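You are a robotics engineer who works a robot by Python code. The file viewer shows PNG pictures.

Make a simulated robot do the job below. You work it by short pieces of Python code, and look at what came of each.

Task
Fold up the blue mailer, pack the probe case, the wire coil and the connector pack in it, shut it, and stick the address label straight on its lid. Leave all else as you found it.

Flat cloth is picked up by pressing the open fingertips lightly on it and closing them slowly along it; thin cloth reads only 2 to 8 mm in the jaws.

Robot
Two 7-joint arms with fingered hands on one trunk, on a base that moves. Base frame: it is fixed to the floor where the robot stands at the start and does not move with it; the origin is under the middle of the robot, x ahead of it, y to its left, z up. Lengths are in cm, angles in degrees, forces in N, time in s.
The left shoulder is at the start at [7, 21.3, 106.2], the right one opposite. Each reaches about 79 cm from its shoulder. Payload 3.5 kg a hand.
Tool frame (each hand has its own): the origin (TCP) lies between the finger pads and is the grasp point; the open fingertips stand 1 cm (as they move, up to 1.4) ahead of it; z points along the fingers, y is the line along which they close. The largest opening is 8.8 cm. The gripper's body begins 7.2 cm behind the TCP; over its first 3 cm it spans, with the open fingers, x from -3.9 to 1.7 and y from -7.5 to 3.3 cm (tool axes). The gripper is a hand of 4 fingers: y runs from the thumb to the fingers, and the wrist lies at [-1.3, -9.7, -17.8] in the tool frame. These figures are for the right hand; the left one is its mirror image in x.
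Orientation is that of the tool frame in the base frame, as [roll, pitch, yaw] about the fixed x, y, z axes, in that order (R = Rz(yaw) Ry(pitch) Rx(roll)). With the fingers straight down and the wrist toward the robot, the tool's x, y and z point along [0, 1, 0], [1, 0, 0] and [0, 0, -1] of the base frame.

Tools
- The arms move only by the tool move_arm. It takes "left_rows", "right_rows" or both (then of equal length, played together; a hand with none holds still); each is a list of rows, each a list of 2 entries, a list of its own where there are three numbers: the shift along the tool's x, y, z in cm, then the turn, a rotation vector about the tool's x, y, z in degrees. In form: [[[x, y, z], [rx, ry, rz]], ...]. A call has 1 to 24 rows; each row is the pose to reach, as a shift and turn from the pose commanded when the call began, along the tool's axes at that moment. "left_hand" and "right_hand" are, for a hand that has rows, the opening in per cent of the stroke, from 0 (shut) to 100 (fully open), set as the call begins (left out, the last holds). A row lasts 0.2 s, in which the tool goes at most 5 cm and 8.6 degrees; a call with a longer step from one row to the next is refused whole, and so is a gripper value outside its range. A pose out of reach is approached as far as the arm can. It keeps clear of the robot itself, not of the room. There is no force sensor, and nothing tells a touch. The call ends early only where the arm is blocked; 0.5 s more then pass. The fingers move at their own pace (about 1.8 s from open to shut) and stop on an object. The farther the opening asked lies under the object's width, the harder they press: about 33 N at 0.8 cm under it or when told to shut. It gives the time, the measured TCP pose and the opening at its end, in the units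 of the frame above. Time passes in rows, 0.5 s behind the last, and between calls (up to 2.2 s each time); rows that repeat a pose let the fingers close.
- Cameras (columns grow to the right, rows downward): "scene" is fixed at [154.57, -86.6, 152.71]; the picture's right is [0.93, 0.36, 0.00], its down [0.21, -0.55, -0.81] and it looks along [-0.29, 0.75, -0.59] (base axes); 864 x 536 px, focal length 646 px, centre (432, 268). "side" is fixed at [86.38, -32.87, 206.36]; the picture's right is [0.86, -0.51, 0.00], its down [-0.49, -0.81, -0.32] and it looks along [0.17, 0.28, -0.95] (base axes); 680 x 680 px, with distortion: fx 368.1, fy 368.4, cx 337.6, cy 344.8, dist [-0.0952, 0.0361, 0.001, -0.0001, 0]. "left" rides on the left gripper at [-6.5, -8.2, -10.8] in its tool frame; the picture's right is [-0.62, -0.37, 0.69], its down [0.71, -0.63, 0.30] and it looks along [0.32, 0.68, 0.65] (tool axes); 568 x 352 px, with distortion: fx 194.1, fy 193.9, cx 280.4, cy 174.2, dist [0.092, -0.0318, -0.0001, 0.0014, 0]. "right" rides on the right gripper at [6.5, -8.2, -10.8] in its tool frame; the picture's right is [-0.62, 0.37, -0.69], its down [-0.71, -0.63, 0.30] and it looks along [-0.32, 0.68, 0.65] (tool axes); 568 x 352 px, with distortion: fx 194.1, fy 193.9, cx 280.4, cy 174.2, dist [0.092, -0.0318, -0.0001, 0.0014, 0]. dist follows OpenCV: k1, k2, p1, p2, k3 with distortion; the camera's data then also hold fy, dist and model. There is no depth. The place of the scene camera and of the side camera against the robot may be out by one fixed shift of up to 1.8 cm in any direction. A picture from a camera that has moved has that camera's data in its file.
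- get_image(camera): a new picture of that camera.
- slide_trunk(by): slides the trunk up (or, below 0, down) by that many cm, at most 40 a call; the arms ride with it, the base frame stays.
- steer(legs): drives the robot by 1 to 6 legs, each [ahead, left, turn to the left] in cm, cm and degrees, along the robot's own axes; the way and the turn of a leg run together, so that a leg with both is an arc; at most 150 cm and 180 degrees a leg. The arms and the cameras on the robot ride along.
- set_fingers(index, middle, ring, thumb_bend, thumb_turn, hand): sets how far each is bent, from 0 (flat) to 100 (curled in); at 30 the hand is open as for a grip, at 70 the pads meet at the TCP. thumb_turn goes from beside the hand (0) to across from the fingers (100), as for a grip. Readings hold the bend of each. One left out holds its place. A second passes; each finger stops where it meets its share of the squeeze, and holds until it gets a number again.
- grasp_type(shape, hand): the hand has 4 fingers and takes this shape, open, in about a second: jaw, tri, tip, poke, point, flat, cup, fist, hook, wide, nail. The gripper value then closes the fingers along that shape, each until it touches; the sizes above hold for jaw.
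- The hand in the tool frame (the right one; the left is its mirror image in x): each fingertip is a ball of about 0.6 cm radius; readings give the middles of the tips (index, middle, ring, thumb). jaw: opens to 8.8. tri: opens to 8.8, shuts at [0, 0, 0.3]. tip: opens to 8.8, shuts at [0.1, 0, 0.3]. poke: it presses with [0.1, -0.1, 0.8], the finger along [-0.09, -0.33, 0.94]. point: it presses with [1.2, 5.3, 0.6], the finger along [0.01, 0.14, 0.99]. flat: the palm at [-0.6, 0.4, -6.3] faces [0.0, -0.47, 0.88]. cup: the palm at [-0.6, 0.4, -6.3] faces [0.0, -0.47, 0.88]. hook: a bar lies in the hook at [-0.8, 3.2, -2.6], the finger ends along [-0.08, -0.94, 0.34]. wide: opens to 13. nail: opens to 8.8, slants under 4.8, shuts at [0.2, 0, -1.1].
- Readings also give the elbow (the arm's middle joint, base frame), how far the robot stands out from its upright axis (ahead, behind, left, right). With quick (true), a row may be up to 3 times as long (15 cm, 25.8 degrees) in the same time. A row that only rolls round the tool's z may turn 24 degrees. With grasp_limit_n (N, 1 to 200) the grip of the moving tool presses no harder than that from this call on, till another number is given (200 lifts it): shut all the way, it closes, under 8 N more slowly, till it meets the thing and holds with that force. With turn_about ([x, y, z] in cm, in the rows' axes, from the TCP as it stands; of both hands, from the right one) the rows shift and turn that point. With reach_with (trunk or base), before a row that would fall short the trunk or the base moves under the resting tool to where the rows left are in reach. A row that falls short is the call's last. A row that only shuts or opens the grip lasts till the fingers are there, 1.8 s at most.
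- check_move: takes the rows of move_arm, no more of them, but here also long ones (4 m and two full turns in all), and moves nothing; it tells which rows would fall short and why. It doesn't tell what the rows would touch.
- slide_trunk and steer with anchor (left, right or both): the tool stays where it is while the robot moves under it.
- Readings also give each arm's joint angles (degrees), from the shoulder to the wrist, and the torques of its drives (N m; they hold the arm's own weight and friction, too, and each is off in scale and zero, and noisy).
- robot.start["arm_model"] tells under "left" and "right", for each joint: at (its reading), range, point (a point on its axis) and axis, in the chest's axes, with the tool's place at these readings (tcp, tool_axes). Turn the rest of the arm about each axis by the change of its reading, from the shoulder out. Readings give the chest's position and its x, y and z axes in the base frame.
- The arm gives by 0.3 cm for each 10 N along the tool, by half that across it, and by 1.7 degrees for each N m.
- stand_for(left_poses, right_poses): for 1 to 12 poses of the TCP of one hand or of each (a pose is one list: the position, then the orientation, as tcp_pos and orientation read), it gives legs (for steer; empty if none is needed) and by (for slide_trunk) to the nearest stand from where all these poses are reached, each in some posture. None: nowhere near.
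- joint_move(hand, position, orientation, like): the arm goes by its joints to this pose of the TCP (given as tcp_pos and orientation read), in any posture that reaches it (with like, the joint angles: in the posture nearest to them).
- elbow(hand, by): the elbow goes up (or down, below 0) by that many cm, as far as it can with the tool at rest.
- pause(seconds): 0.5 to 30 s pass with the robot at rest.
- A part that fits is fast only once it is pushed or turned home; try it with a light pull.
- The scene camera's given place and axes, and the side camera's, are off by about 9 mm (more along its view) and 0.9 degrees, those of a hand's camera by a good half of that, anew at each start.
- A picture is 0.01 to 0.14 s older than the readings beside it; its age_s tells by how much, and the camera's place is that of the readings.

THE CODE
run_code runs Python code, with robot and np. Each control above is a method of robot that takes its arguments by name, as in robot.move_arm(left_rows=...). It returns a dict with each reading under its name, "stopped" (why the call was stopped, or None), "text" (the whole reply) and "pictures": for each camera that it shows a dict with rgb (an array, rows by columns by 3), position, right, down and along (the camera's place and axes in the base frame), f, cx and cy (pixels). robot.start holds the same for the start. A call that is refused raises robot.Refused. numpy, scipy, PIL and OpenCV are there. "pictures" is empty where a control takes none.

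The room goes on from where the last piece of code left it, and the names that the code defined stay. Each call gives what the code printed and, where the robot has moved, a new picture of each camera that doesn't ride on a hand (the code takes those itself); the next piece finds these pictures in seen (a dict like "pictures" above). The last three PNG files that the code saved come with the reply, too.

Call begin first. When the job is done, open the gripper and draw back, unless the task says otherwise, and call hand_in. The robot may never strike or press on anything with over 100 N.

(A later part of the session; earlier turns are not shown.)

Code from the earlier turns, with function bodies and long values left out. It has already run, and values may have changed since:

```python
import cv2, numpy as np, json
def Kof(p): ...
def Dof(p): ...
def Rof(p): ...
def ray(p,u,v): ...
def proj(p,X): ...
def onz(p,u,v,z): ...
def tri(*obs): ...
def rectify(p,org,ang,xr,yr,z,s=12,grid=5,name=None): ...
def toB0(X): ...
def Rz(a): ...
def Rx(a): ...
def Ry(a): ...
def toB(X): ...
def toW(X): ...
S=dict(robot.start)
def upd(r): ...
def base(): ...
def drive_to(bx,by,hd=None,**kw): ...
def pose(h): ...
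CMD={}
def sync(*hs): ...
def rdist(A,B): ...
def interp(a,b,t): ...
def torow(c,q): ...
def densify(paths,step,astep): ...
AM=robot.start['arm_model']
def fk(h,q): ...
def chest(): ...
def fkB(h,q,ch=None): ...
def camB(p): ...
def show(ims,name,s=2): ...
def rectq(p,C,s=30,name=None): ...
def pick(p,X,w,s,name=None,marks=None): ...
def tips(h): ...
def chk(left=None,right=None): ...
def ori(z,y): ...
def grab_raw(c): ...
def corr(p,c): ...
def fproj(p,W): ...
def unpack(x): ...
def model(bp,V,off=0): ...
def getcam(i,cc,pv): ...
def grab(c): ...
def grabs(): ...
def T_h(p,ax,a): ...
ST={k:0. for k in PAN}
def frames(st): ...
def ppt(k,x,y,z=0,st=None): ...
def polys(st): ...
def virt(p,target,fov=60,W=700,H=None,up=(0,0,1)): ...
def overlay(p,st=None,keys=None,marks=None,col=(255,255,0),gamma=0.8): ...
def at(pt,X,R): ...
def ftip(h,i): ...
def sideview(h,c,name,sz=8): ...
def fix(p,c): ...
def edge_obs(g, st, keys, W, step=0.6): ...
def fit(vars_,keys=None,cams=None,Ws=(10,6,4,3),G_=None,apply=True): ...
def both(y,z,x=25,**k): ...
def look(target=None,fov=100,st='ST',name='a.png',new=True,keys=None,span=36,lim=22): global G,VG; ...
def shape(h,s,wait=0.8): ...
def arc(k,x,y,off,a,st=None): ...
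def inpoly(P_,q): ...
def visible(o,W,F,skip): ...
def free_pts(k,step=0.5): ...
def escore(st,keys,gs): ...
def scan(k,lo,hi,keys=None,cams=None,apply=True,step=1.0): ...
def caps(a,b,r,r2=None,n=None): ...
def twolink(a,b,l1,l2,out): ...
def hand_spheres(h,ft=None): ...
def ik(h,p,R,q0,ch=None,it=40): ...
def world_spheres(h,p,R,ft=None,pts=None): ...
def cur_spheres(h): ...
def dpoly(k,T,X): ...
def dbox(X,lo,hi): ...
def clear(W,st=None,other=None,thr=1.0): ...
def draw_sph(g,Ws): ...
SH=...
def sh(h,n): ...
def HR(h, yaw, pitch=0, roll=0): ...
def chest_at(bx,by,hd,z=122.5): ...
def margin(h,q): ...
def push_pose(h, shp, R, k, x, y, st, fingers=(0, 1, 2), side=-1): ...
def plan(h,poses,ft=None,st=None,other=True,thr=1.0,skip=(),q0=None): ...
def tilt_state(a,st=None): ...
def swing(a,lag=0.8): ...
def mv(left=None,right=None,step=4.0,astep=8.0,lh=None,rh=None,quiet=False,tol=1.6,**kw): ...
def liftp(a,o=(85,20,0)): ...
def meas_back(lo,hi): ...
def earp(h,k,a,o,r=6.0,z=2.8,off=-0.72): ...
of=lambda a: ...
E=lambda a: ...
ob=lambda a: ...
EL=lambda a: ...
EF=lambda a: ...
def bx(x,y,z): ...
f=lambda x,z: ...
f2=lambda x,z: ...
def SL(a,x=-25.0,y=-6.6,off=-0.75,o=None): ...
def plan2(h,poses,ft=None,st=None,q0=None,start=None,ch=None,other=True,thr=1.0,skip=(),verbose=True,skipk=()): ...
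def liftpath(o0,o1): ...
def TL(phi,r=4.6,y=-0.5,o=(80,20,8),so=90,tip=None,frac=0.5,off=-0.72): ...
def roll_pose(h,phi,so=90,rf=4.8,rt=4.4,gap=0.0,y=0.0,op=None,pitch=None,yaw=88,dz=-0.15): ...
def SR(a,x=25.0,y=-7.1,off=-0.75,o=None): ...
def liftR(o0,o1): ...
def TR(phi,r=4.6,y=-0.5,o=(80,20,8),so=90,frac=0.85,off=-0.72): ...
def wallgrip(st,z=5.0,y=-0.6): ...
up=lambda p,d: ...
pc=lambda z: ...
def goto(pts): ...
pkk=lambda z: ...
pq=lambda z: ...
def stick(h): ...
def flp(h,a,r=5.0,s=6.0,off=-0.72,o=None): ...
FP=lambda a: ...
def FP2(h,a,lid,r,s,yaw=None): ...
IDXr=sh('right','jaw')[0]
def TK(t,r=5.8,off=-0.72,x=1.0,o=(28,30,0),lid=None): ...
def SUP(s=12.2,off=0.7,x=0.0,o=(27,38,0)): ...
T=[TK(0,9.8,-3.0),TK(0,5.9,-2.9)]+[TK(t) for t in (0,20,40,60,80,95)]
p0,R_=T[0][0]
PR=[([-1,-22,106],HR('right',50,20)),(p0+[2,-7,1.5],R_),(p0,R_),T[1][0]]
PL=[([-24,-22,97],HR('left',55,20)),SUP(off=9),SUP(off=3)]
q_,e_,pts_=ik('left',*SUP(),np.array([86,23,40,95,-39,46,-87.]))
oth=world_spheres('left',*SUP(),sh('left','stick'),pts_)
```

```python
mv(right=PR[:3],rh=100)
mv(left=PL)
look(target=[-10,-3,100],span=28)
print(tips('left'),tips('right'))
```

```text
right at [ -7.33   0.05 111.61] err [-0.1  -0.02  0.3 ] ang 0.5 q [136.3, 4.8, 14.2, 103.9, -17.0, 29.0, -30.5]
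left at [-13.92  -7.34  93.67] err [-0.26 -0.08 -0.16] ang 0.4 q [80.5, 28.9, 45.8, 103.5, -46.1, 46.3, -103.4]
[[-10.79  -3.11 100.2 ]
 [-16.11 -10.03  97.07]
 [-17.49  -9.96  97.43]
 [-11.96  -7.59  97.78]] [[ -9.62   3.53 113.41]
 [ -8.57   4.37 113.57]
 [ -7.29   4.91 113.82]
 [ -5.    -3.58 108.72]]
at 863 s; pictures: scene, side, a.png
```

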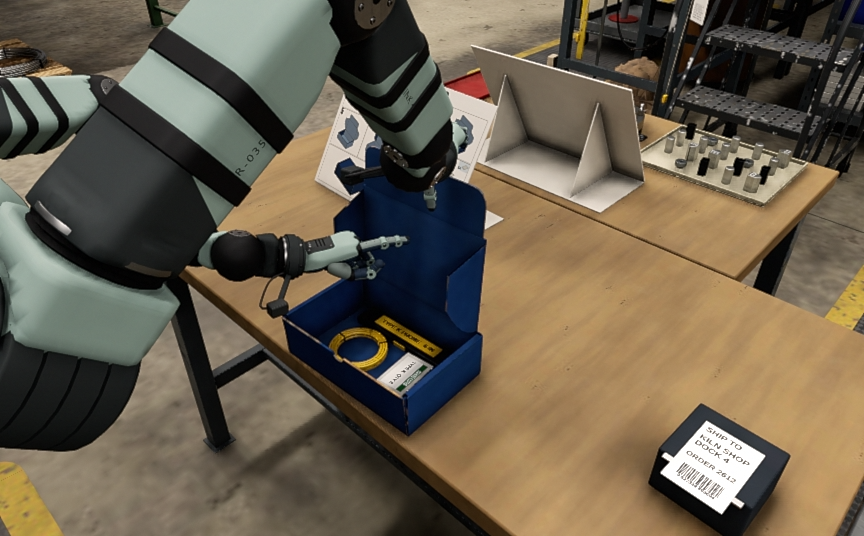

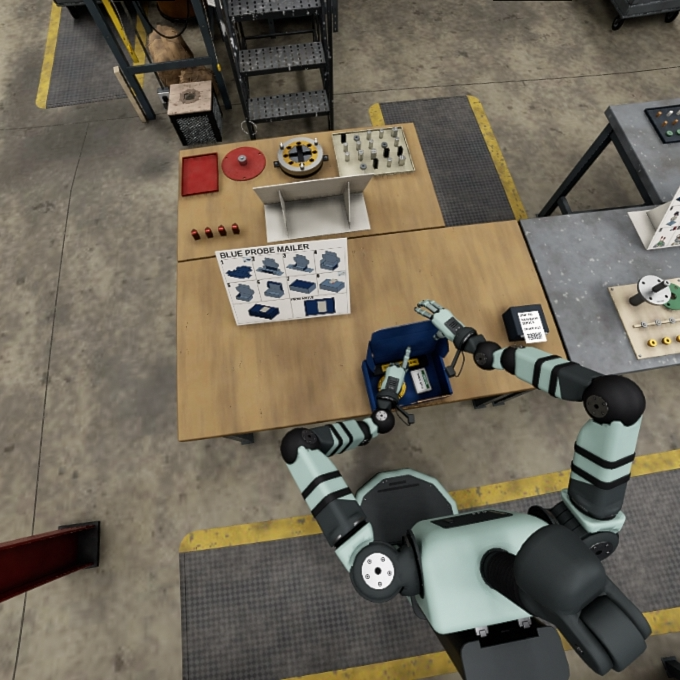

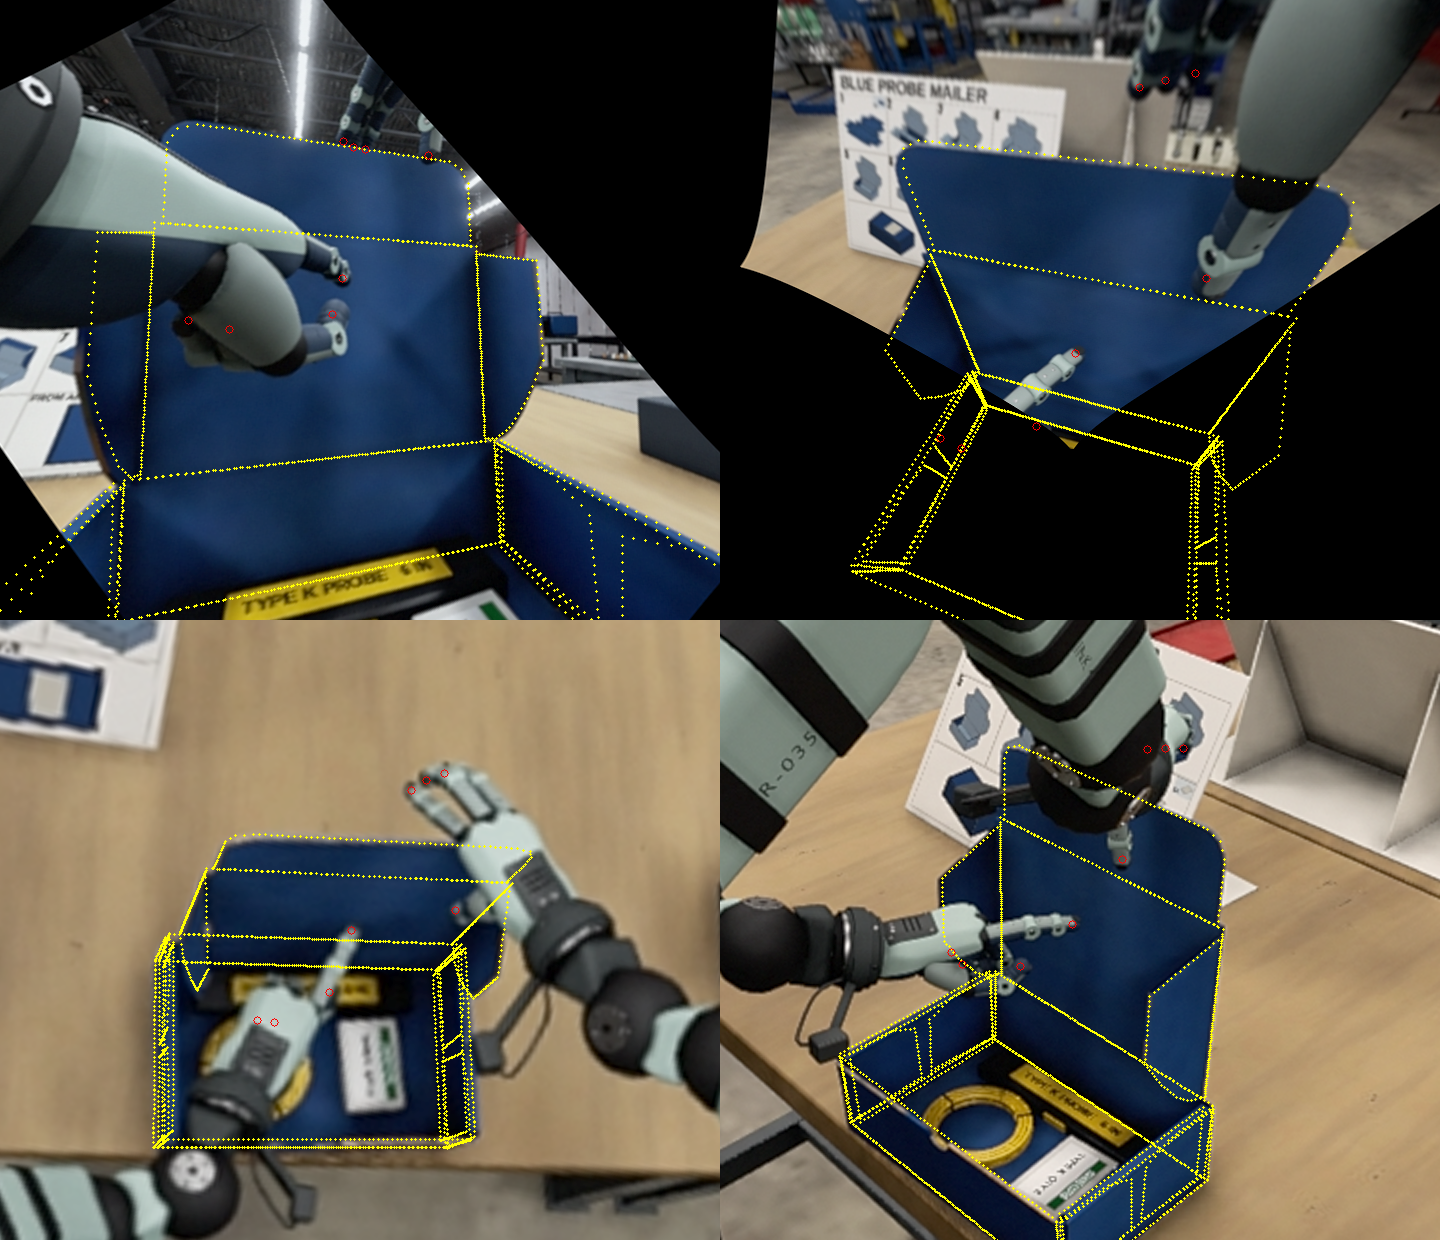

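```python
def dz(p,d): return (p[0]+np.array([0,0,d]),p[1])
def sft(p,v): return (np.array(p[0],float)+np.array(v,float),p[1])
mv(right=PR[3],left=SUP(),quiet=True)
mv(right=[TK(t)[0] for t in (0,10,20,30,40)],left=dz(SUP(),-0.3),step=1.5)
st=dict(ST); st['tuck']=40
look(target=[-10,-3,100],span=28,st=st)
print(tips('left'),tips('right'))
```

```text
left at [-13.86  -5.23  93.21] err [-0.13 -0.26 -0.22] ang 0.3 q [80.8, 27.8, 47.0, 98.2, -41.2, 43.5, -98.0]
right at [ -7.12  -6.21 106.64] err [-0.09  0.1  -0.04] ang 0.4 q [133.4, 5.4, 13.2, 117.1, -22.3, 42.8, -38.5]
[[-10.54  -1.1   99.76]
 [-16.07  -7.92  96.6 ]
 [-17.45  -7.85  96.96]
 [-11.9   -5.5   97.31]] [[ -9.73  -2.64 108.91]
 [ -8.61  -1.87 108.87]
 [ -7.33  -1.33 109.12]
 [ -4.98  -9.93 104.04]]
at 866 s; pictures: scene, side, a.png
```

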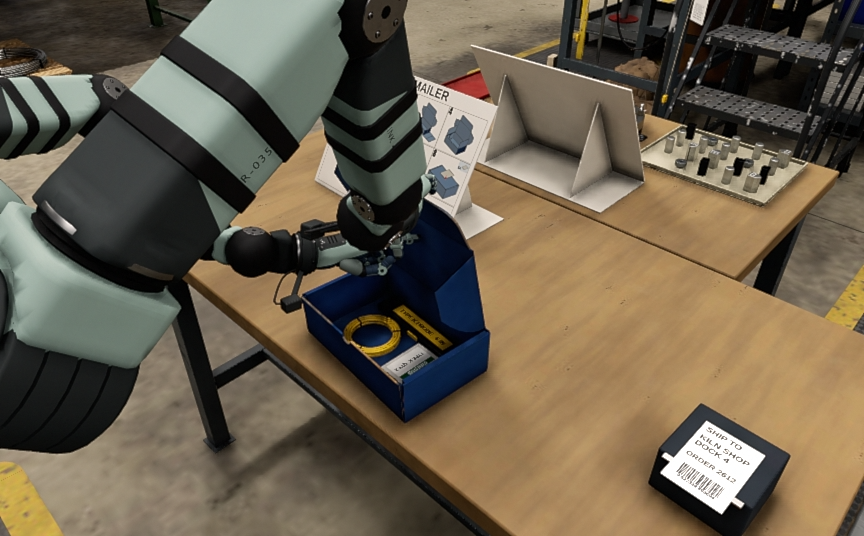

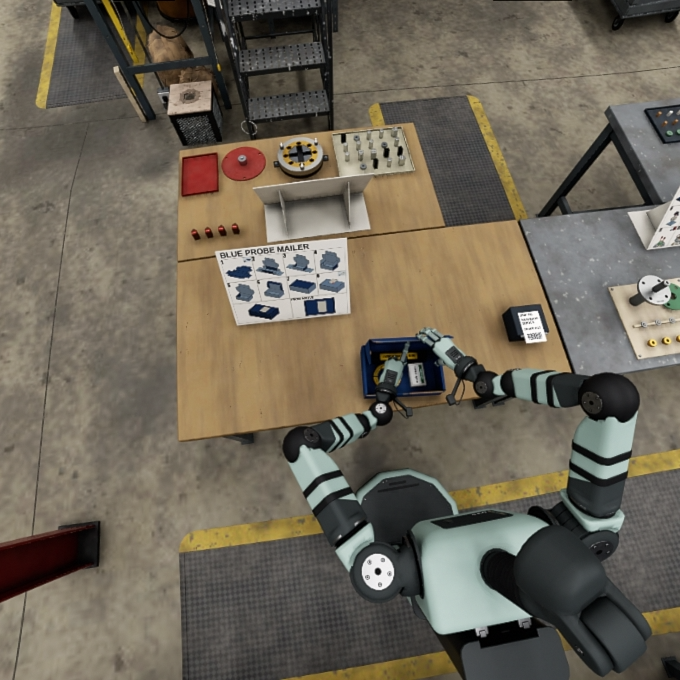

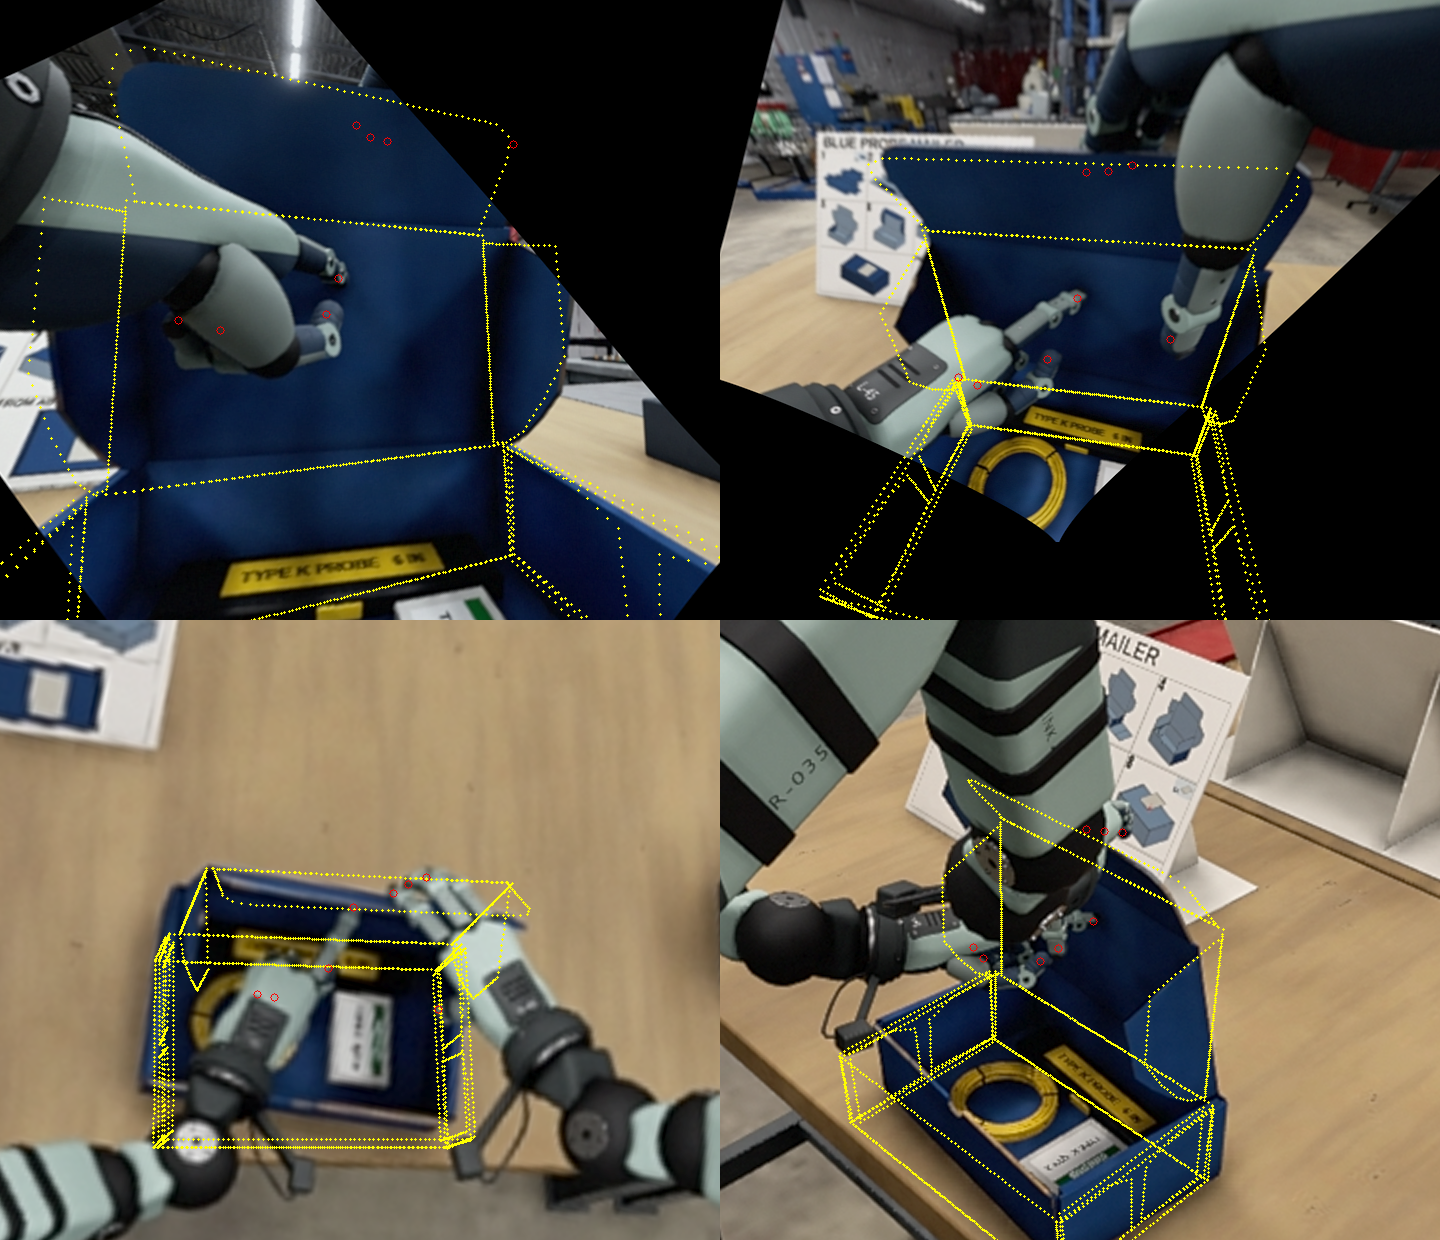

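```python
ST0=dict(ST)
ST.update(y=ST['y']+3,th=-5,lid=14,tuck=10,x=-11)
fit(['x','y','th','rx','lid','tuck'],['soL','soR','lid','tuck','flL','flR','back','front','siL','siR'],Ws=(14,10,6,4,3))
look(target=[-10,-3,95],span=28,new=False)
```

```text
fit {'x': -11.11, 'y': -6.36, 'th': -4.62, 'rx': -2.28, 'lid': 18.79, 'tuck': 10.0} rms 0.61 {'soL': 40, 'soR': 18, 'siR': 4, 'back': 12, 'flR': 17, 'lid': 31, 'front': 2, 'flL': 13}
at 866 s; pictures: a.png
```

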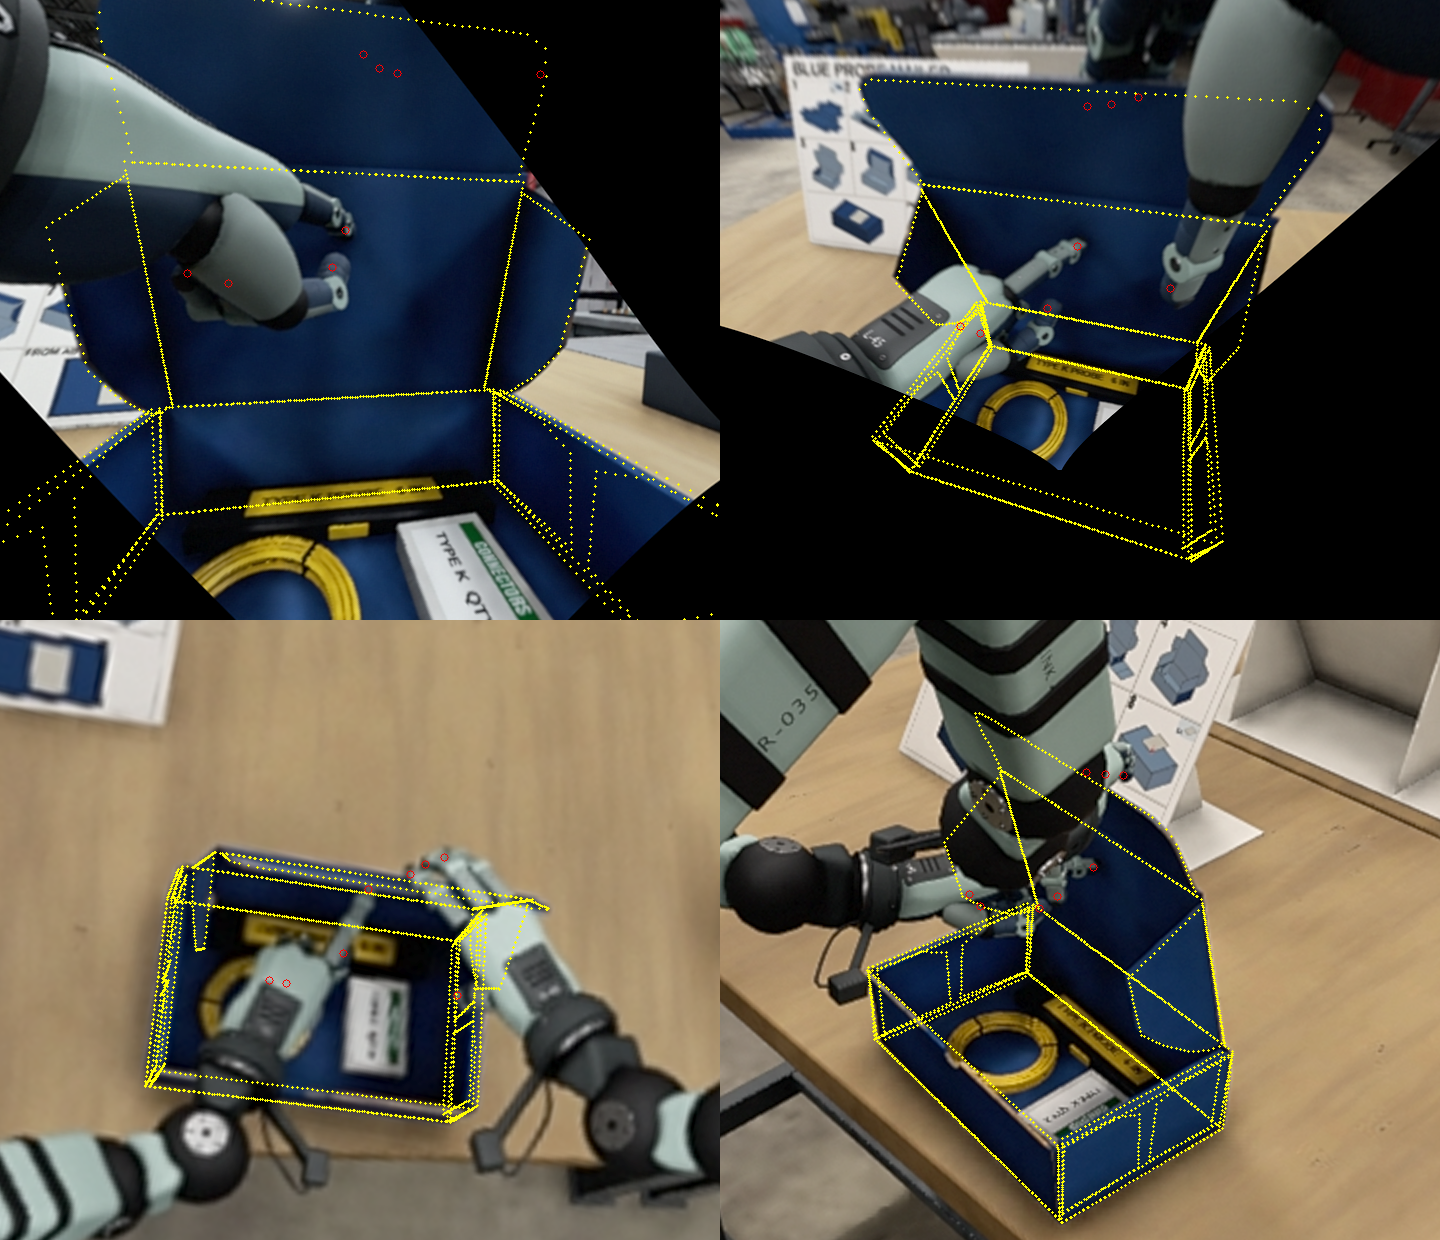

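```python
ST['rx']=0
pr=CMD['right']; pl=CMD['left']
mv(right=[sft(pr,[0,2,0.5]),sft(pr,[0,4,1.0]),sft(pr,[0,6,1.4]),sft(pr,[0.3,8,1.6])],left=sft(pl,[-1,-4,0]),step=1.5)
mv(right=sft(CMD['right'],[0,0,7]),left=[sft(CMD['left'],[-1,-5,1]),PL[0]])
ST.update(lid=2,tuck=0)
G=grabs()
fit(['x','y','th','lid','tuck'],['soL','soR','lid','tuck','flL','flR','back'],Ws=(14,10,6,4,3))
look(target=[-10,-3,97],span=30,new=False)
print(robot.start['arm_model']['right'])
```

```text
left at [-14.81  -8.86  93.3 ] err [-0.08  0.1  -0.13] ang 0.5 q [79.9, 30.5, 43.7, 106.7, -51.4, 46.4, -107.9]
right at [ -6.76   1.84 108.24] err [-0.02  0.14 -0.04] ang 0.4 q [129.7, 4.8, 13.0, 98.3, -19.6, 28.6, -32.7]
left at [-24.13 -21.89  96.88] err [-0.13  0.11 -0.12] ang 0.2 q [118.1, 57.9, 19.2, 131.6, -15.7, 11.2, -104.2]
right at [ -6.81   1.75 115.43] err [-0.08  0.05  0.15] ang 0.2 q [140.1, 5.4, 14.3, 100.1, -15.6, 21.5, -27.4]
fit {'x': -11.17, 'y': -6.11, 'th': -5.04, 'lid': 6.43, 'tuck': 0.27} rms 0.58 {'back': 24, 'flR': 18, 'lid': 28, 'flL': 19, 'tuck': 32, 'soL': 82, 'soR': 33}
{'at': [141.45, 8.14, 51.58, 92.23, 53.22, -12.88, -6.55], 'range': [[-66.0, 170.0], [-23.0, 147.0], [-147.0, 147.0], [2.0, 144.0], [-84.0, 84.0], [-115.0, 115.0], [-172.0, 172.0]], 'point': [[6.7, -14.62, 0.02], [6.7, -21.37, 0.02], [12.14, -22.62, 6.89], [26.45, -23.32, 22.05], [40.07, -6.34, 16.98], [45.61, -6.52, 12.34], [48.94, -6.51, 7.96]], 'axis': [[0.0, -1.0, -0.0007], [0.7838, 0.0004, -0.621], [0.6148, -0.1421, 0.7758], [-0.5595, 0.6148, 0.5559], [-0.6359, 0.1119, -0.7636], [-0.0908, -0.9934, -0.0699], [0.6054, 0.0007, -0.7959]], 'slides': [False, False, False, False, False, False, False], 'tcp': [55.38, -5.24, -5.4], 'tool_axes': [[0.0001, 1.0, 0.0009], [1.0, -0.0001, 0.0045], [0.0045, 0.0009, -1.0]]}
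at 871 s; pictures: scene, side, a.png
```

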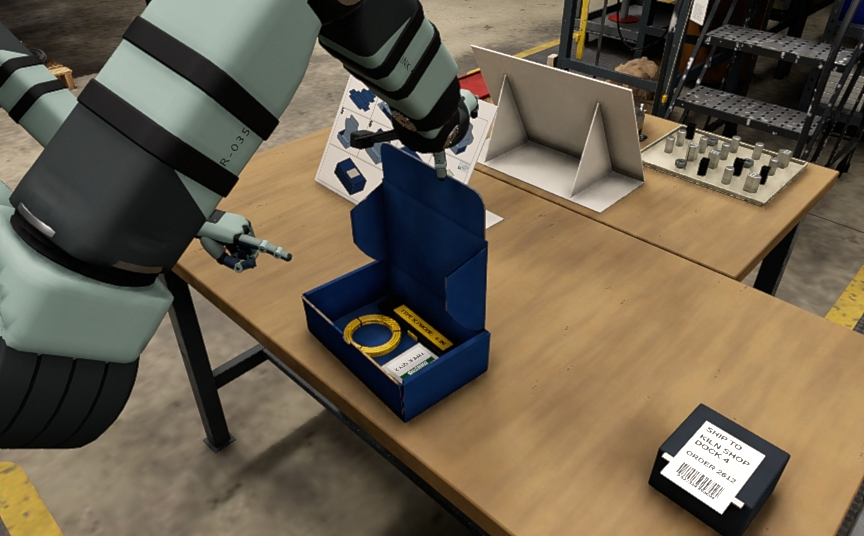

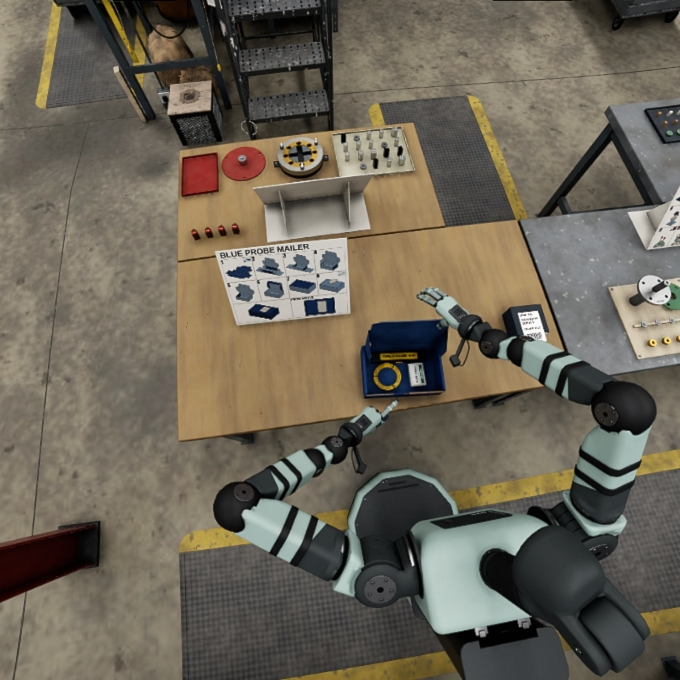

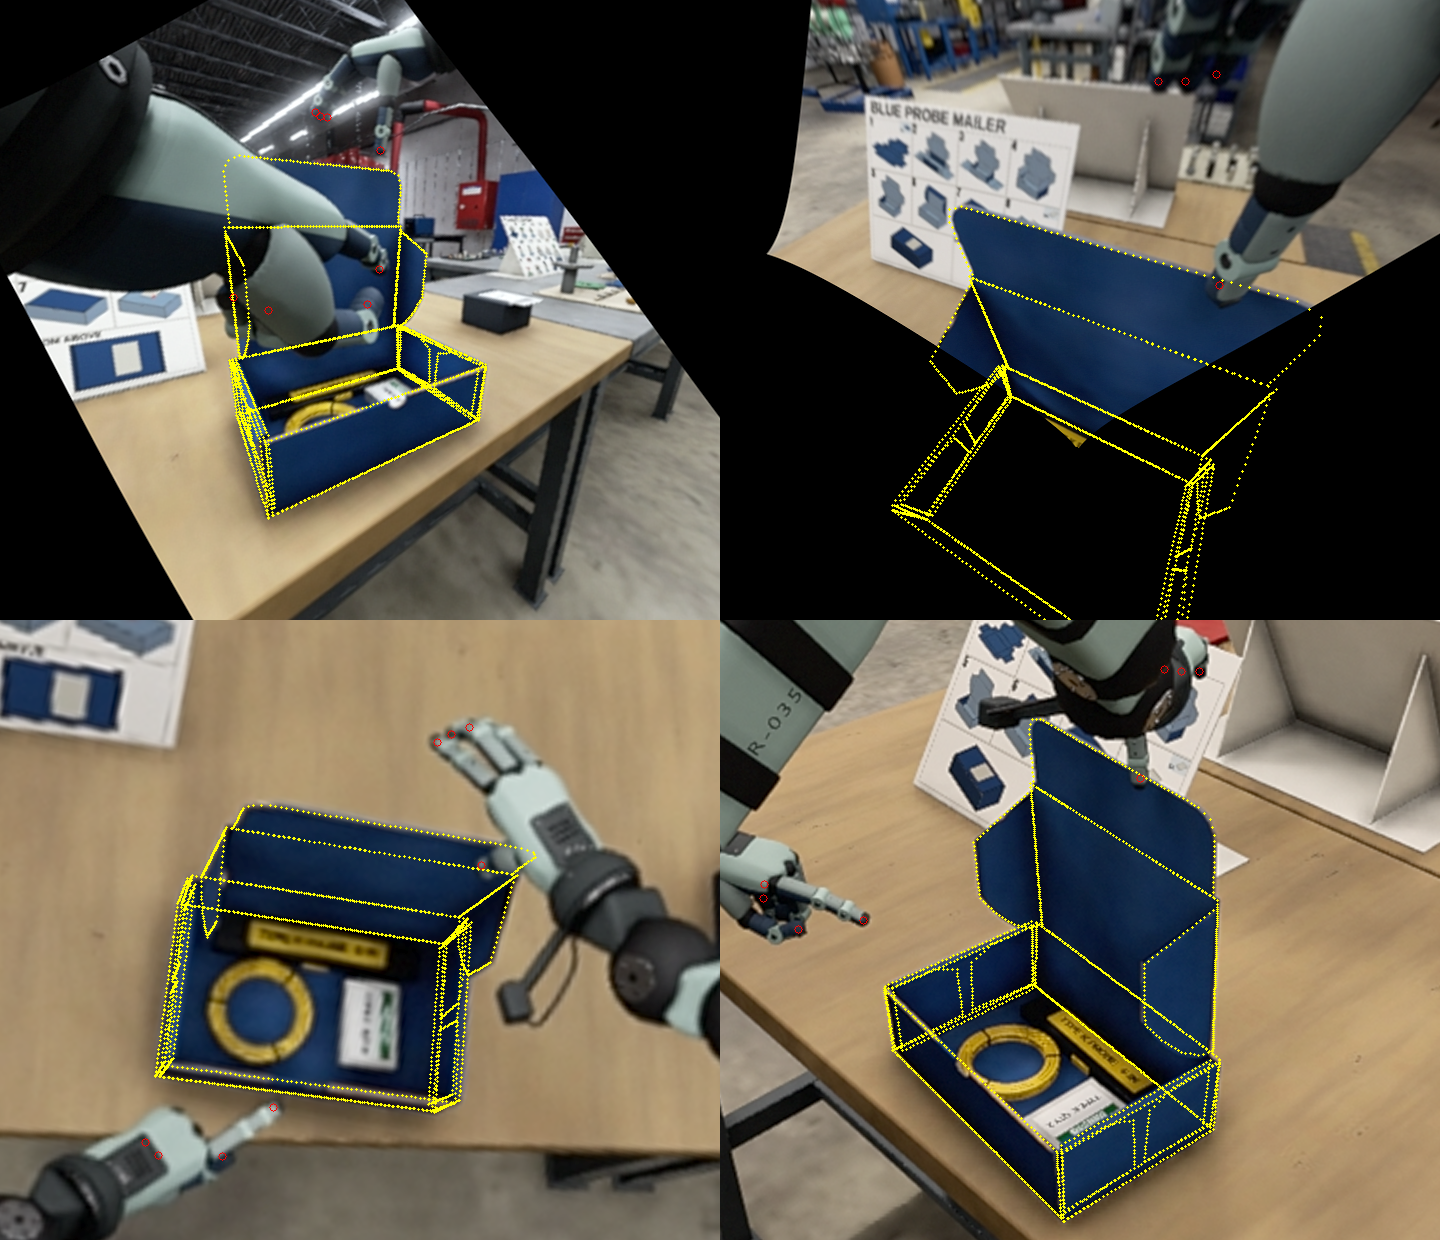

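```python
def PIN(t,lam=None,lag=0,roll=30,r=5.9,x=0.0,up=0):
    st=dict(ST); st['tuck']=t
    if lam is not None: st['lid']=lam
    tau=st['back']+st['lid']-90+t
    R=Rz(ST['th'])@HR('right',0,tau-lag,roll)
    return at([-0.2,0,0.3],ppt('tuck',x,31.75+r+up,0,st),R),st
ts=[0,15,30,45,60,75,90,100]
for roll in (0,15,30,45):
  for lagend in (0,20):
    P=[PIN(t,6,lag=-8+(lagend+8)*t/100,roll=roll)[0] for t in ts]
    res,q=plan2('right',P,ft=sh('right','shut'),thr=None,verbose=False)
    print(roll,lagend,res,q.round())
P=[PIN(t,6,lag=-8+(15+8)*t/100,roll=30) for t in ts]
plan2('right',[p[0] for p in P],ft=sh('right','shut'),st=[p[1] for p in P])
```

```text
0 0 {'e': np.float64(5.6), 'm': 2, 'el': (7, 98)} [ 51. -17. -18.   7. -69. 113. -89.]
0 20 {'e': np.float64(5.7), 'm': 2, 'el': (81, 98)} [ 91. -13.  22.  82.  -9. 113. -37.]
15 0 {'e': np.float64(3.5), 'm': 2, 'el': (31, 105)} [ 64. -21. -18.  32. -41. 113. -50.]
15 20 {'e': np.float64(1.1), 'm': 2, 'el': (85, 106)} [ 94. -16.  14.  85.  -0. 113. -13.]
30 0 {'e': np.float64(3.7), 'm': 2, 'el': (39, 109)} [ 69. -21. -28.  40. -35. 112. -28.]
30 20 {'e': np.float64(0.5), 'm': 2, 'el': (85, 110)} [ 94. -21.   1.  86.   4. 113.   8.]
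45 0 {'e': np.float64(0.0), 'm': 2, 'el': (27, 103)} [  38.   -1.  115.   27.  -77.  -59. -102.]
45 20 {'e': np.float64(0.0), 'm': 2, 'el': (63, 104)} [  55.   18.   64.   64.  -81.   -0. -103.]
0 [-10.5   1.3 110.2] e0.0 m27 [131, 5, 27, 94, 7, 16, 14] [(-0.2, 'index', 'tuck'), (-0.2, 'thumb', 'tuck'), (-0.1, 'middle', 'tuck'), (0.0, 'ring', 'tuck')]
1 [-10.7  -0.2 109.9] e0.0 m26 [131, 3, 26, 103, 5, 35, 11] [(-0.1, 'index', 'tuck'), (-0.1, 'middle', 'tuck'), (-0.0, 'ring', 'tuck'), (0.0, 'thumb', 'tuck')]
2 [-10.8  -1.7 109.2] e0.0 m23 [129, 0, 23, 109, 0, 55, 6] [(-0.1, 'index', 'tuck'), (-0.1, 'middle', 'tuck'), (-0.1, 'ring', 'tuck'), (0.0, 'thumb', 'tuck')]
3 [-10.9  -2.9 108.1] e0.0 m15 [124, -8, 16, 110, -10, 74, 2] [(-0.1, 'index', 'tuck'), (-0.1, 'middle', 'tuck'), (-0.1, 'ring', 'tuck'), (-0.0, 'thumb', 'tuck')]
4 [-11.   -3.8 106.8] e0.0 m6 [118, -17, 8, 107, -13, 90, 3] [(-0.2, 'ring', 'tuck'), (-0.1, 'index', 'tuck'), (-0.1, 'middle', 'tuck'), (-0.0, 'thumb', 'tuck')]
5 [-11.   -4.4 105.3] e0.0 m2 [108, -21, 3, 101, -10, 103, 3] [(-0.2, 'middle', 'tuck'), (-0.2, 'ring', 'tuck'), (-0.1, 'index', 'tuck'), (-0.0, 'thumb', 'tuck')]
6 [-11.1  -4.5 103.7] e0.0 m2 [98, -21, 3, 90, 3, 113, 8] [(-0.3, 'ring', 'tuck'), (-0.2, 'middle', 'tuck'), (-0.0, 'index', 'tuck'), (-0.0, 'thumb', 'tuck')]
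7 [-11.   -4.4 102.6] e1.6 m2 [92, -21, 1, 81, 8, 113, 10] [(-0.3, 'ring', 'tuck'), (-0.2, 'middle', 'tuck'), (-0.0, 'index', 'tuck'), (-0.0, 'thumb', 'tuck')]
at 871 s; pictures: none, as the robot has not moved
```

```python
print(chest(), base())
out=[]
for cz in (100,106,112,118):
  for by in (-66,-60):
    for roll in (15,30,45):
      for lagend in (15,):
        P=[PIN(t,6,lag=-12+(lagend+12)*t/100,roll=roll)[0] for t in ts]
        ch=chest_at(-10.5,by,90.4,cz)
        q0,_,_=ik('right',*CMD['right'],S['right_joint angles'],ch=ch)
        res,q=plan2('right',P,thr=None,verbose=False,ch=ch,q0=q0)
        print(cz,by,roll,lagend,res,q.round())
```

```text
(array([-11.1 , -61.29, 125.86]), array([[-0.01, -1.  , -0.  ],
       [ 1.  , -0.01,  0.04],
       [-0.04, -0.  ,  1.  ]])) [-10.54 -66.23  90.46]
100 -66 15 15 {'e': np.float64(2.4), 'm': 2, 'el': (65, 110)} [111.   8.  66. 102.  79. 111.  17.]
100 -66 30 15 {'e': np.float64(0.0), 'm': 7, 'el': (72, 115)} [139. -16.  14. 109.   7. 100.  11.]
100 -66 45 15 {'e': np.float64(0.0), 'm': 2, 'el': (72, 110)} [ 105.   23.   41.   97.  -82.   31. -102.]
100 -60 15 15 {'e': np.float64(6.9), 'm': 2, 'el': (83, 122)} [150. -21.  35. 118.  82.  68.  68.]
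100 -60 30 15 {'e': np.float64(0.0), 'm': 2, 'el': (89, 127)} [128.   6.  46. 121.  57. 112.  21.]
100 -60 45 15 {'e': np.float64(0.0), 'm': 2, 'el': (89, 124)} [  98.   31.   51.  115.  -81.   26. -121.]
106 -66 15 15 {'e': np.float64(2.6), 'm': 2, 'el': (75, 110)} [110.   3.  52. 101.  59. 113.  10.]
106 -66 30 15 {'e': np.float64(0.0), 'm': 5, 'el': (81, 115)} [128. -17.  13. 106.   9. 106.  11.]
106 -66 45 15 {'e': np.float64(0.0), 'm': 2, 'el': (81, 110)} [  91.   25.   49.   92.  -81.   22. -107.]
106 -60 15 15 {'e': np.float64(8.9), 'm': 2, 'el': (92, 122)} [140. -21.  32. 115.  82.  74.  66.]
106 -60 30 15 {'e': np.float64(0.7), 'm': 2, 'el': (98, 126)} [134. -18.  15. 119.  -0. 113.   2.]
106 -60 45 15 {'e': np.float64(0.0), 'm': 2, 'el': (98, 124)} [  85.   31.   56.  110.  -81.   17. -125.]
112 -66 15 15 {'e': np.float64(2.5), 'm': 2, 'el': (81, 109)} [111.  -7.  31.  99.  22. 113.  -6.]
112 -66 30 15 {'e': np.float64(0.0), 'm': 3, 'el': (87, 114)} [117. -19.   9. 100.   7. 111.   9.]
112 -66 45 15 {'e': np.float64(0.0), 'm': 2, 'el': (84, 108)} [  78.   24.   54.   84.  -81.   13. -109.]
112 -60 15 15 {'e': np.float64(8.4), 'm': 2, 'el': (98, 121)} [123. -11.  23. 115.  -5. 113. -23.]
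112 -60 30 15 {'e': np.float64(2.5), 'm': 2, 'el': (103, 125)} [126. -21.  12. 115.  -2. 112.   1.]
112 -60 45 15 {'e': np.float64(0.0), 'm': 2, 'el': (102, 122)} [  74.   30.   59.  102.  -82.    9. -125.]
118 -66 15 15 {'e': np.float64(2.0), 'm': 2, 'el': (85, 107)} [105. -15.  17.  91.  -0. 113. -15.]
118 -66 30 15 {'e': np.float64(0.2), 'm': 2, 'el': (90, 111)} [106. -21.   4.  91.   5. 113.   8.]
118 -66 45 15 {'e': np.float64(0.0), 'm': 2, 'el': (72, 105)} [  67.   21.   60.   73.  -81.    5. -107.]
118 -60 15 15 {'e': np.float64(6.6), 'm': 2, 'el': (101, 118)} [115. -17.  16. 108. -12. 113. -24.]
118 -60 30 15 {'e': np.float64(3.5), 'm': 2, 'el': (106, 123)} [114. -21.  10. 107.   3. 113.   3.]
118 -60 45 15 {'e': np.float64(0.0), 'm': 2, 'el': (91, 119)} [  63.   27.   63.   91.  -82.    1. -122.]
at 871 s; pictures: none, as the robot has not moved
```

```python
def family(h,p,R,ch=None,n=60,seed=0):
    rng=np.random.default_rng(seed); lo,hi=np.array(AM[h]['range']).T; L=[]
    for i in range(n):
        q0=rng.uniform(lo,hi); q0[3]=90
        q,e,pts=ik(h,p,R,q0,ch=ch,it=60)
        if e<0.1: L.append((round(float(pts[3][2]),0),int(margin(h,q)),q.round().astype(int).tolist(),pts[3].round().tolist()))
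    return sorted(L)
for cz in (125.8,115):
  ch=chest_at(-10.5,-64.3,90.4,cz)
  for roll in (15,30):
    for t in (0,100):
        p,R=PIN(t,6,lag=-12+(27)*t/100,roll=roll)[0]
        L=family('right',p,R,ch); print(cz,roll,t,len(L))
        seen_=set()
        for a in L:
            k=(a[0]//6,a[2][5]>0)
            if k not in seen_ and a[1]>4: seen_.add(k); print('   ',a)
```

```text
125.8 15 0 25
    (115.0, 8, [66, 10, 139, 84, 68, 67, -60], [14.0, -27.0, 115.0])
    (121.0, 16, [81, 16, 116, 84, 67, 53, -40], [16.0, -26.0, 121.0])
    (126.0, 21, [92, 18, 99, 85, 63, 43, -29], [17.0, -25.0, 126.0])
    (134.0, 32, [110, 15, 71, 88, 51, 29, -12], [16.0, -26.0, 134.0])
    (140.0, 29, [124, 6, 49, 90, 38, 20, 3], [12.0, -28.0, 140.0])
    (144.0, 11, [136, -11, 23, 92, 18, 12, 23], [4.0, -32.0, 144.0])
125.8 15 100 11
    (98.0, 14, [22, 3, 122, 72, -57, -26, -157], [10.0, -43.0, 98.0])
125.8 30 0 28
    (115.0, 16, [66, 22, 130, 91, 52, 49, -56], [20.0, -28.0, 115.0])
    (120.0, 34, [77, 27, 113, 92, 48, 42, -43], [22.0, -27.0, 120.0])
    (133.0, 47, [109, 24, 66, 94, 30, 28, -15], [20.0, -27.0, 133.0])
    (140.0, 35, [125, 13, 40, 95, 16, 23, 3], [15.0, -29.0, 140.0])
    (144.0, 10, [136, -13, 9, 96, -8, 22, 30], [4.0, -32.0, 144.0])
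125.8 30 100 12
    (98.0, 18, [21, 10, 129, 77, -38, -31, -152], [14.0, -43.0, 98.0])
    (102.0, 12, [38, 14, 93, 67, -72, -13, -130], [15.0, -37.0, 102.0])
115 15 0 29
    (121.0, 6, [101, 14, 110, 77, 78, 38, -28], [15.0, -26.0, 121.0])
    (126.0, 16, [113, 15, 89, 81, 68, 25, -19], [16.0, -27.0, 126.0])
    (132.0, 33, [130, 10, 61, 85, 50, 10, -4], [13.0, -31.0, 132.0])
    (137.0, 21, [144, -2, 35, 88, 28, 0, 13], [8.0, -35.0, 137.0])
    (138.0, 13, [148, -9, 24, 89, 16, -3, 22], [5.0, -36.0, 138.0])
115 15 100 10
    (90.0, 6, [34, 12, 111, 93, -62, -3, -165], [14.0, -38.0, 90.0])
    (92.0, 10, [39, 13, 103, 92, -69, 1, -162], [15.0, -36.0, 92.0])
115 30 0 28
    (113.0, 12, [84, 19, 131, 86, 72, 43, -39], [18.0, -26.0, 113.0])
    (116.0, 18, [92, 23, 117, 87, 66, 35, -32], [20.0, -26.0, 116.0])
    (120.0, 25, [101, 26, 103, 89, 59, 29, -25], [21.0, -27.0, 120.0])
    (127.0, 39, [119, 24, 75, 91, 44, 18, -11], [20.0, -29.0, 127.0])
    (135.0, 30, [140, 10, 38, 94, 18, 9, 11], [14.0, -33.0, 135.0])
    (138.0, 9, [150, -14, 7, 94, -12, 8, 35], [3.0, -37.0, 138.0])
115 30 100 12
    (89.0, 13, [25, 16, 129, 98, -34, -11, -158], [17.0, -41.0, 89.0])
    (91.0, 18, [31, 20, 120, 97, -43, -9, -153], [18.0, -39.0, 91.0])
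    (96.0, 14, [51, 24, 88, 93, -69, 4, -141], [20.0, -33.0, 96.0])
at 871 s; pictures: none, as the robot has not moved
```

```python
PL2=[([-40,-16,99],HR('left',60,15)),([-44,-4,96],HR('left',55,15))]
PL2=[(np.array(p,float),R) for p,R in PL2]
plan2('left',PL2,ft=sh('left','stick'))
ch=chest_at(-10.5,-64.3,90.4,111)
print(ik('left',*PL2[-1],S['left_joint angles'],ch=ch)[:2])
chk(left=PL2)
mv(left=PL2)
upd(robot.slide_trunk(by=-15,anchor='both')); sync(); print(chest()[0],pose('left')[0],pose('right')[0],S['left_joint angles'],S['right_joint angles'])
def pinpath(ts,roll=32,l0=-12,l1=20): 
    return [PIN(t,np.interp(t,[0,10,40,100],[6.4,9,5,2]),lag=l0+(l1-l0)*t/100,roll=roll) for t in ts]
ts=[0,10,20,30,40,50,60,70,80,90,100]
P=pinpath(ts); A=PIN(0,6.4,lag=-12,roll=32,up=4)[0]
plan2('right',[A]+[p[0] for p in P],thr=None)
chk(right=[A]+[p[0] for p in P])
```

```text
0 [-40. -16.  99.] e0.0 m16 [136, 65, 8, 105, -3, -28, -103] []
1 [-44.  -4.  96.] e0.0 m40 [104, 51, 31, 68, -16, -40, -88] []
(array([130.92,  52.67,  23.09,  75.52,  -2.68, -47.36, -84.79]), np.float64(0.005577581812400171))
every row is in reach
left fingertips at the last pose, as now bent (base frame): [[97.4, -1.0, 100.0], [88.1, -1.2, 100.4], [87.5, 0.0, 100.9], [92.6, -3.0, 99.5]]
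left at [-44.09  -3.98  95.61] err [-0.09  0.02 -0.39] ang 0.6 q [104.5, 50.8, 27.5, 67.3, -19.3, -40.1, -86.1]
[-10.98 -61.78 111.01] [-44.11  -3.97  95.83] [ -6.94   1.6  115.38] [131.4, 51.8, 22.2, 75.3, -4.5, -47.3, -83.3] [154.9, 6.5, 17.7, 91.3, -9.0, -0.7, -19.0]
0 [-10.6   0.9 114.1] e0.0 m16 [152, 5, 29, 89, 8, -4, 19] []
1 [-10.5   1.2 110.2] e0.0 m20 [148, 5, 28, 92, 7, 2, 18] []
2 [-10.7  -0.9 109.9] e0.0 m18 [151, 5, 27, 103, 7, 19, 17] []
3 [-10.8  -1.4 109.6] e0.0 m18 [151, 4, 27, 107, 6, 28, 16] []
4 [-10.8  -1.8 109.1] e0.0 m19 [150, 3, 26, 111, 5, 37, 14] []
5 [-10.8  -2.2 108.6] e0.0 m21 [149, 2, 25, 113, 3, 47, 11] []
6 [-10.9  -2.7 107.9] e0.0 m23 [147, 0, 23, 115, 0, 57, 8] []
7 [-10.9  -3.2 107. ] e0.0 m18 [144, -4, 19, 116, -7, 68, 4] []
8 [-10.9  -3.5 106.1] e0.0 m11 [141, -11, 13, 116, -13, 78, 3] []
9 [-11.   -3.6 105.1] e0.0 m5 [137, -17, 9, 114, -15, 87, 4] []
10 [-11.   -3.6 104.1] e0.0 m2 [132, -21, 6, 111, -14, 96, 5] []
11 [-10.9  -3.4 103.1] e0.0 m2 [126, -20, 7, 107, -2, 103, 11] []
every row is in reach
right fingertips at the last pose, as now bent (base frame): [[121.1, -12.6, 107.9], [122.5, -12.4, 107.9], [123.9, -12.6, 107.8], [120.7, -14.3, 98.1]]
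at 876 s; pictures: scene, side
```

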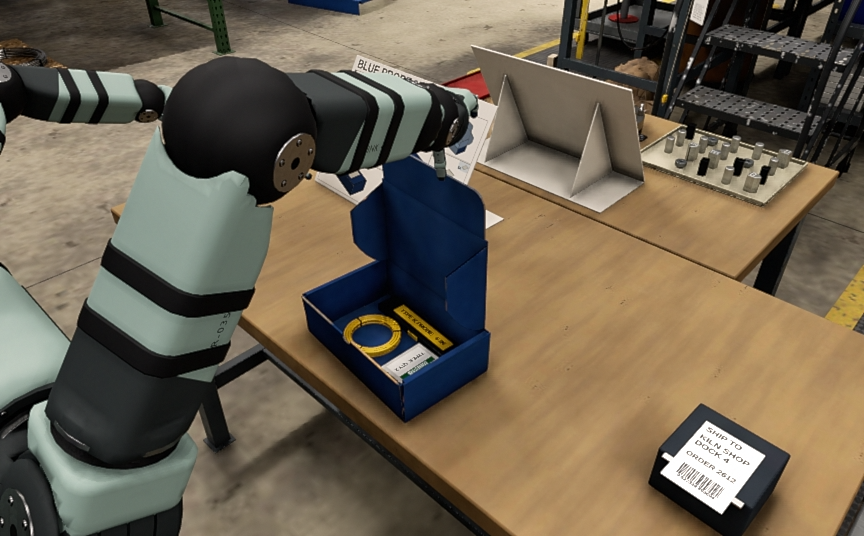

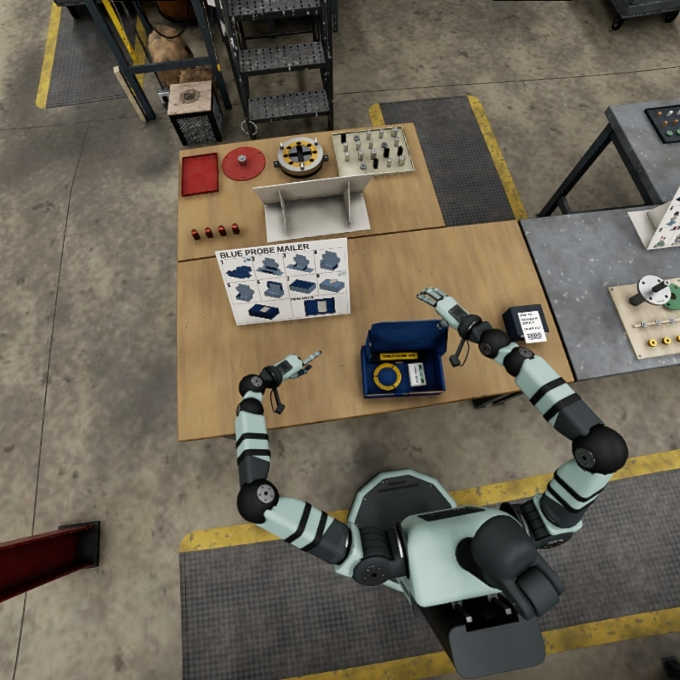

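```python
mv(right=A,rh=60)
mv(right=P[0][0],step=1.5)
look(target=[-10,0,105],span=20)
print(tips('right'))
```

```text
right at [-10.55   1.05 114.37] err [0.01 0.12 0.23] ang 0.1 q [151.7, 6.4, 29.6, 89.9, 9.4, -3.7, 18.4]
right at [-10.49   1.33 110.11] err [ 0.04  0.18 -0.04] ang 0.3 q [148.2, 6.1, 28.7, 92.8, 8.1, 2.6, 17.5]
[[-10.82   4.47 110.94]
 [ -9.61   4.69 110.24]
 [ -8.2    4.75 109.79]
 [-10.93  -1.76 108.93]]
at 878 s; pictures: scene, side, a.png
```

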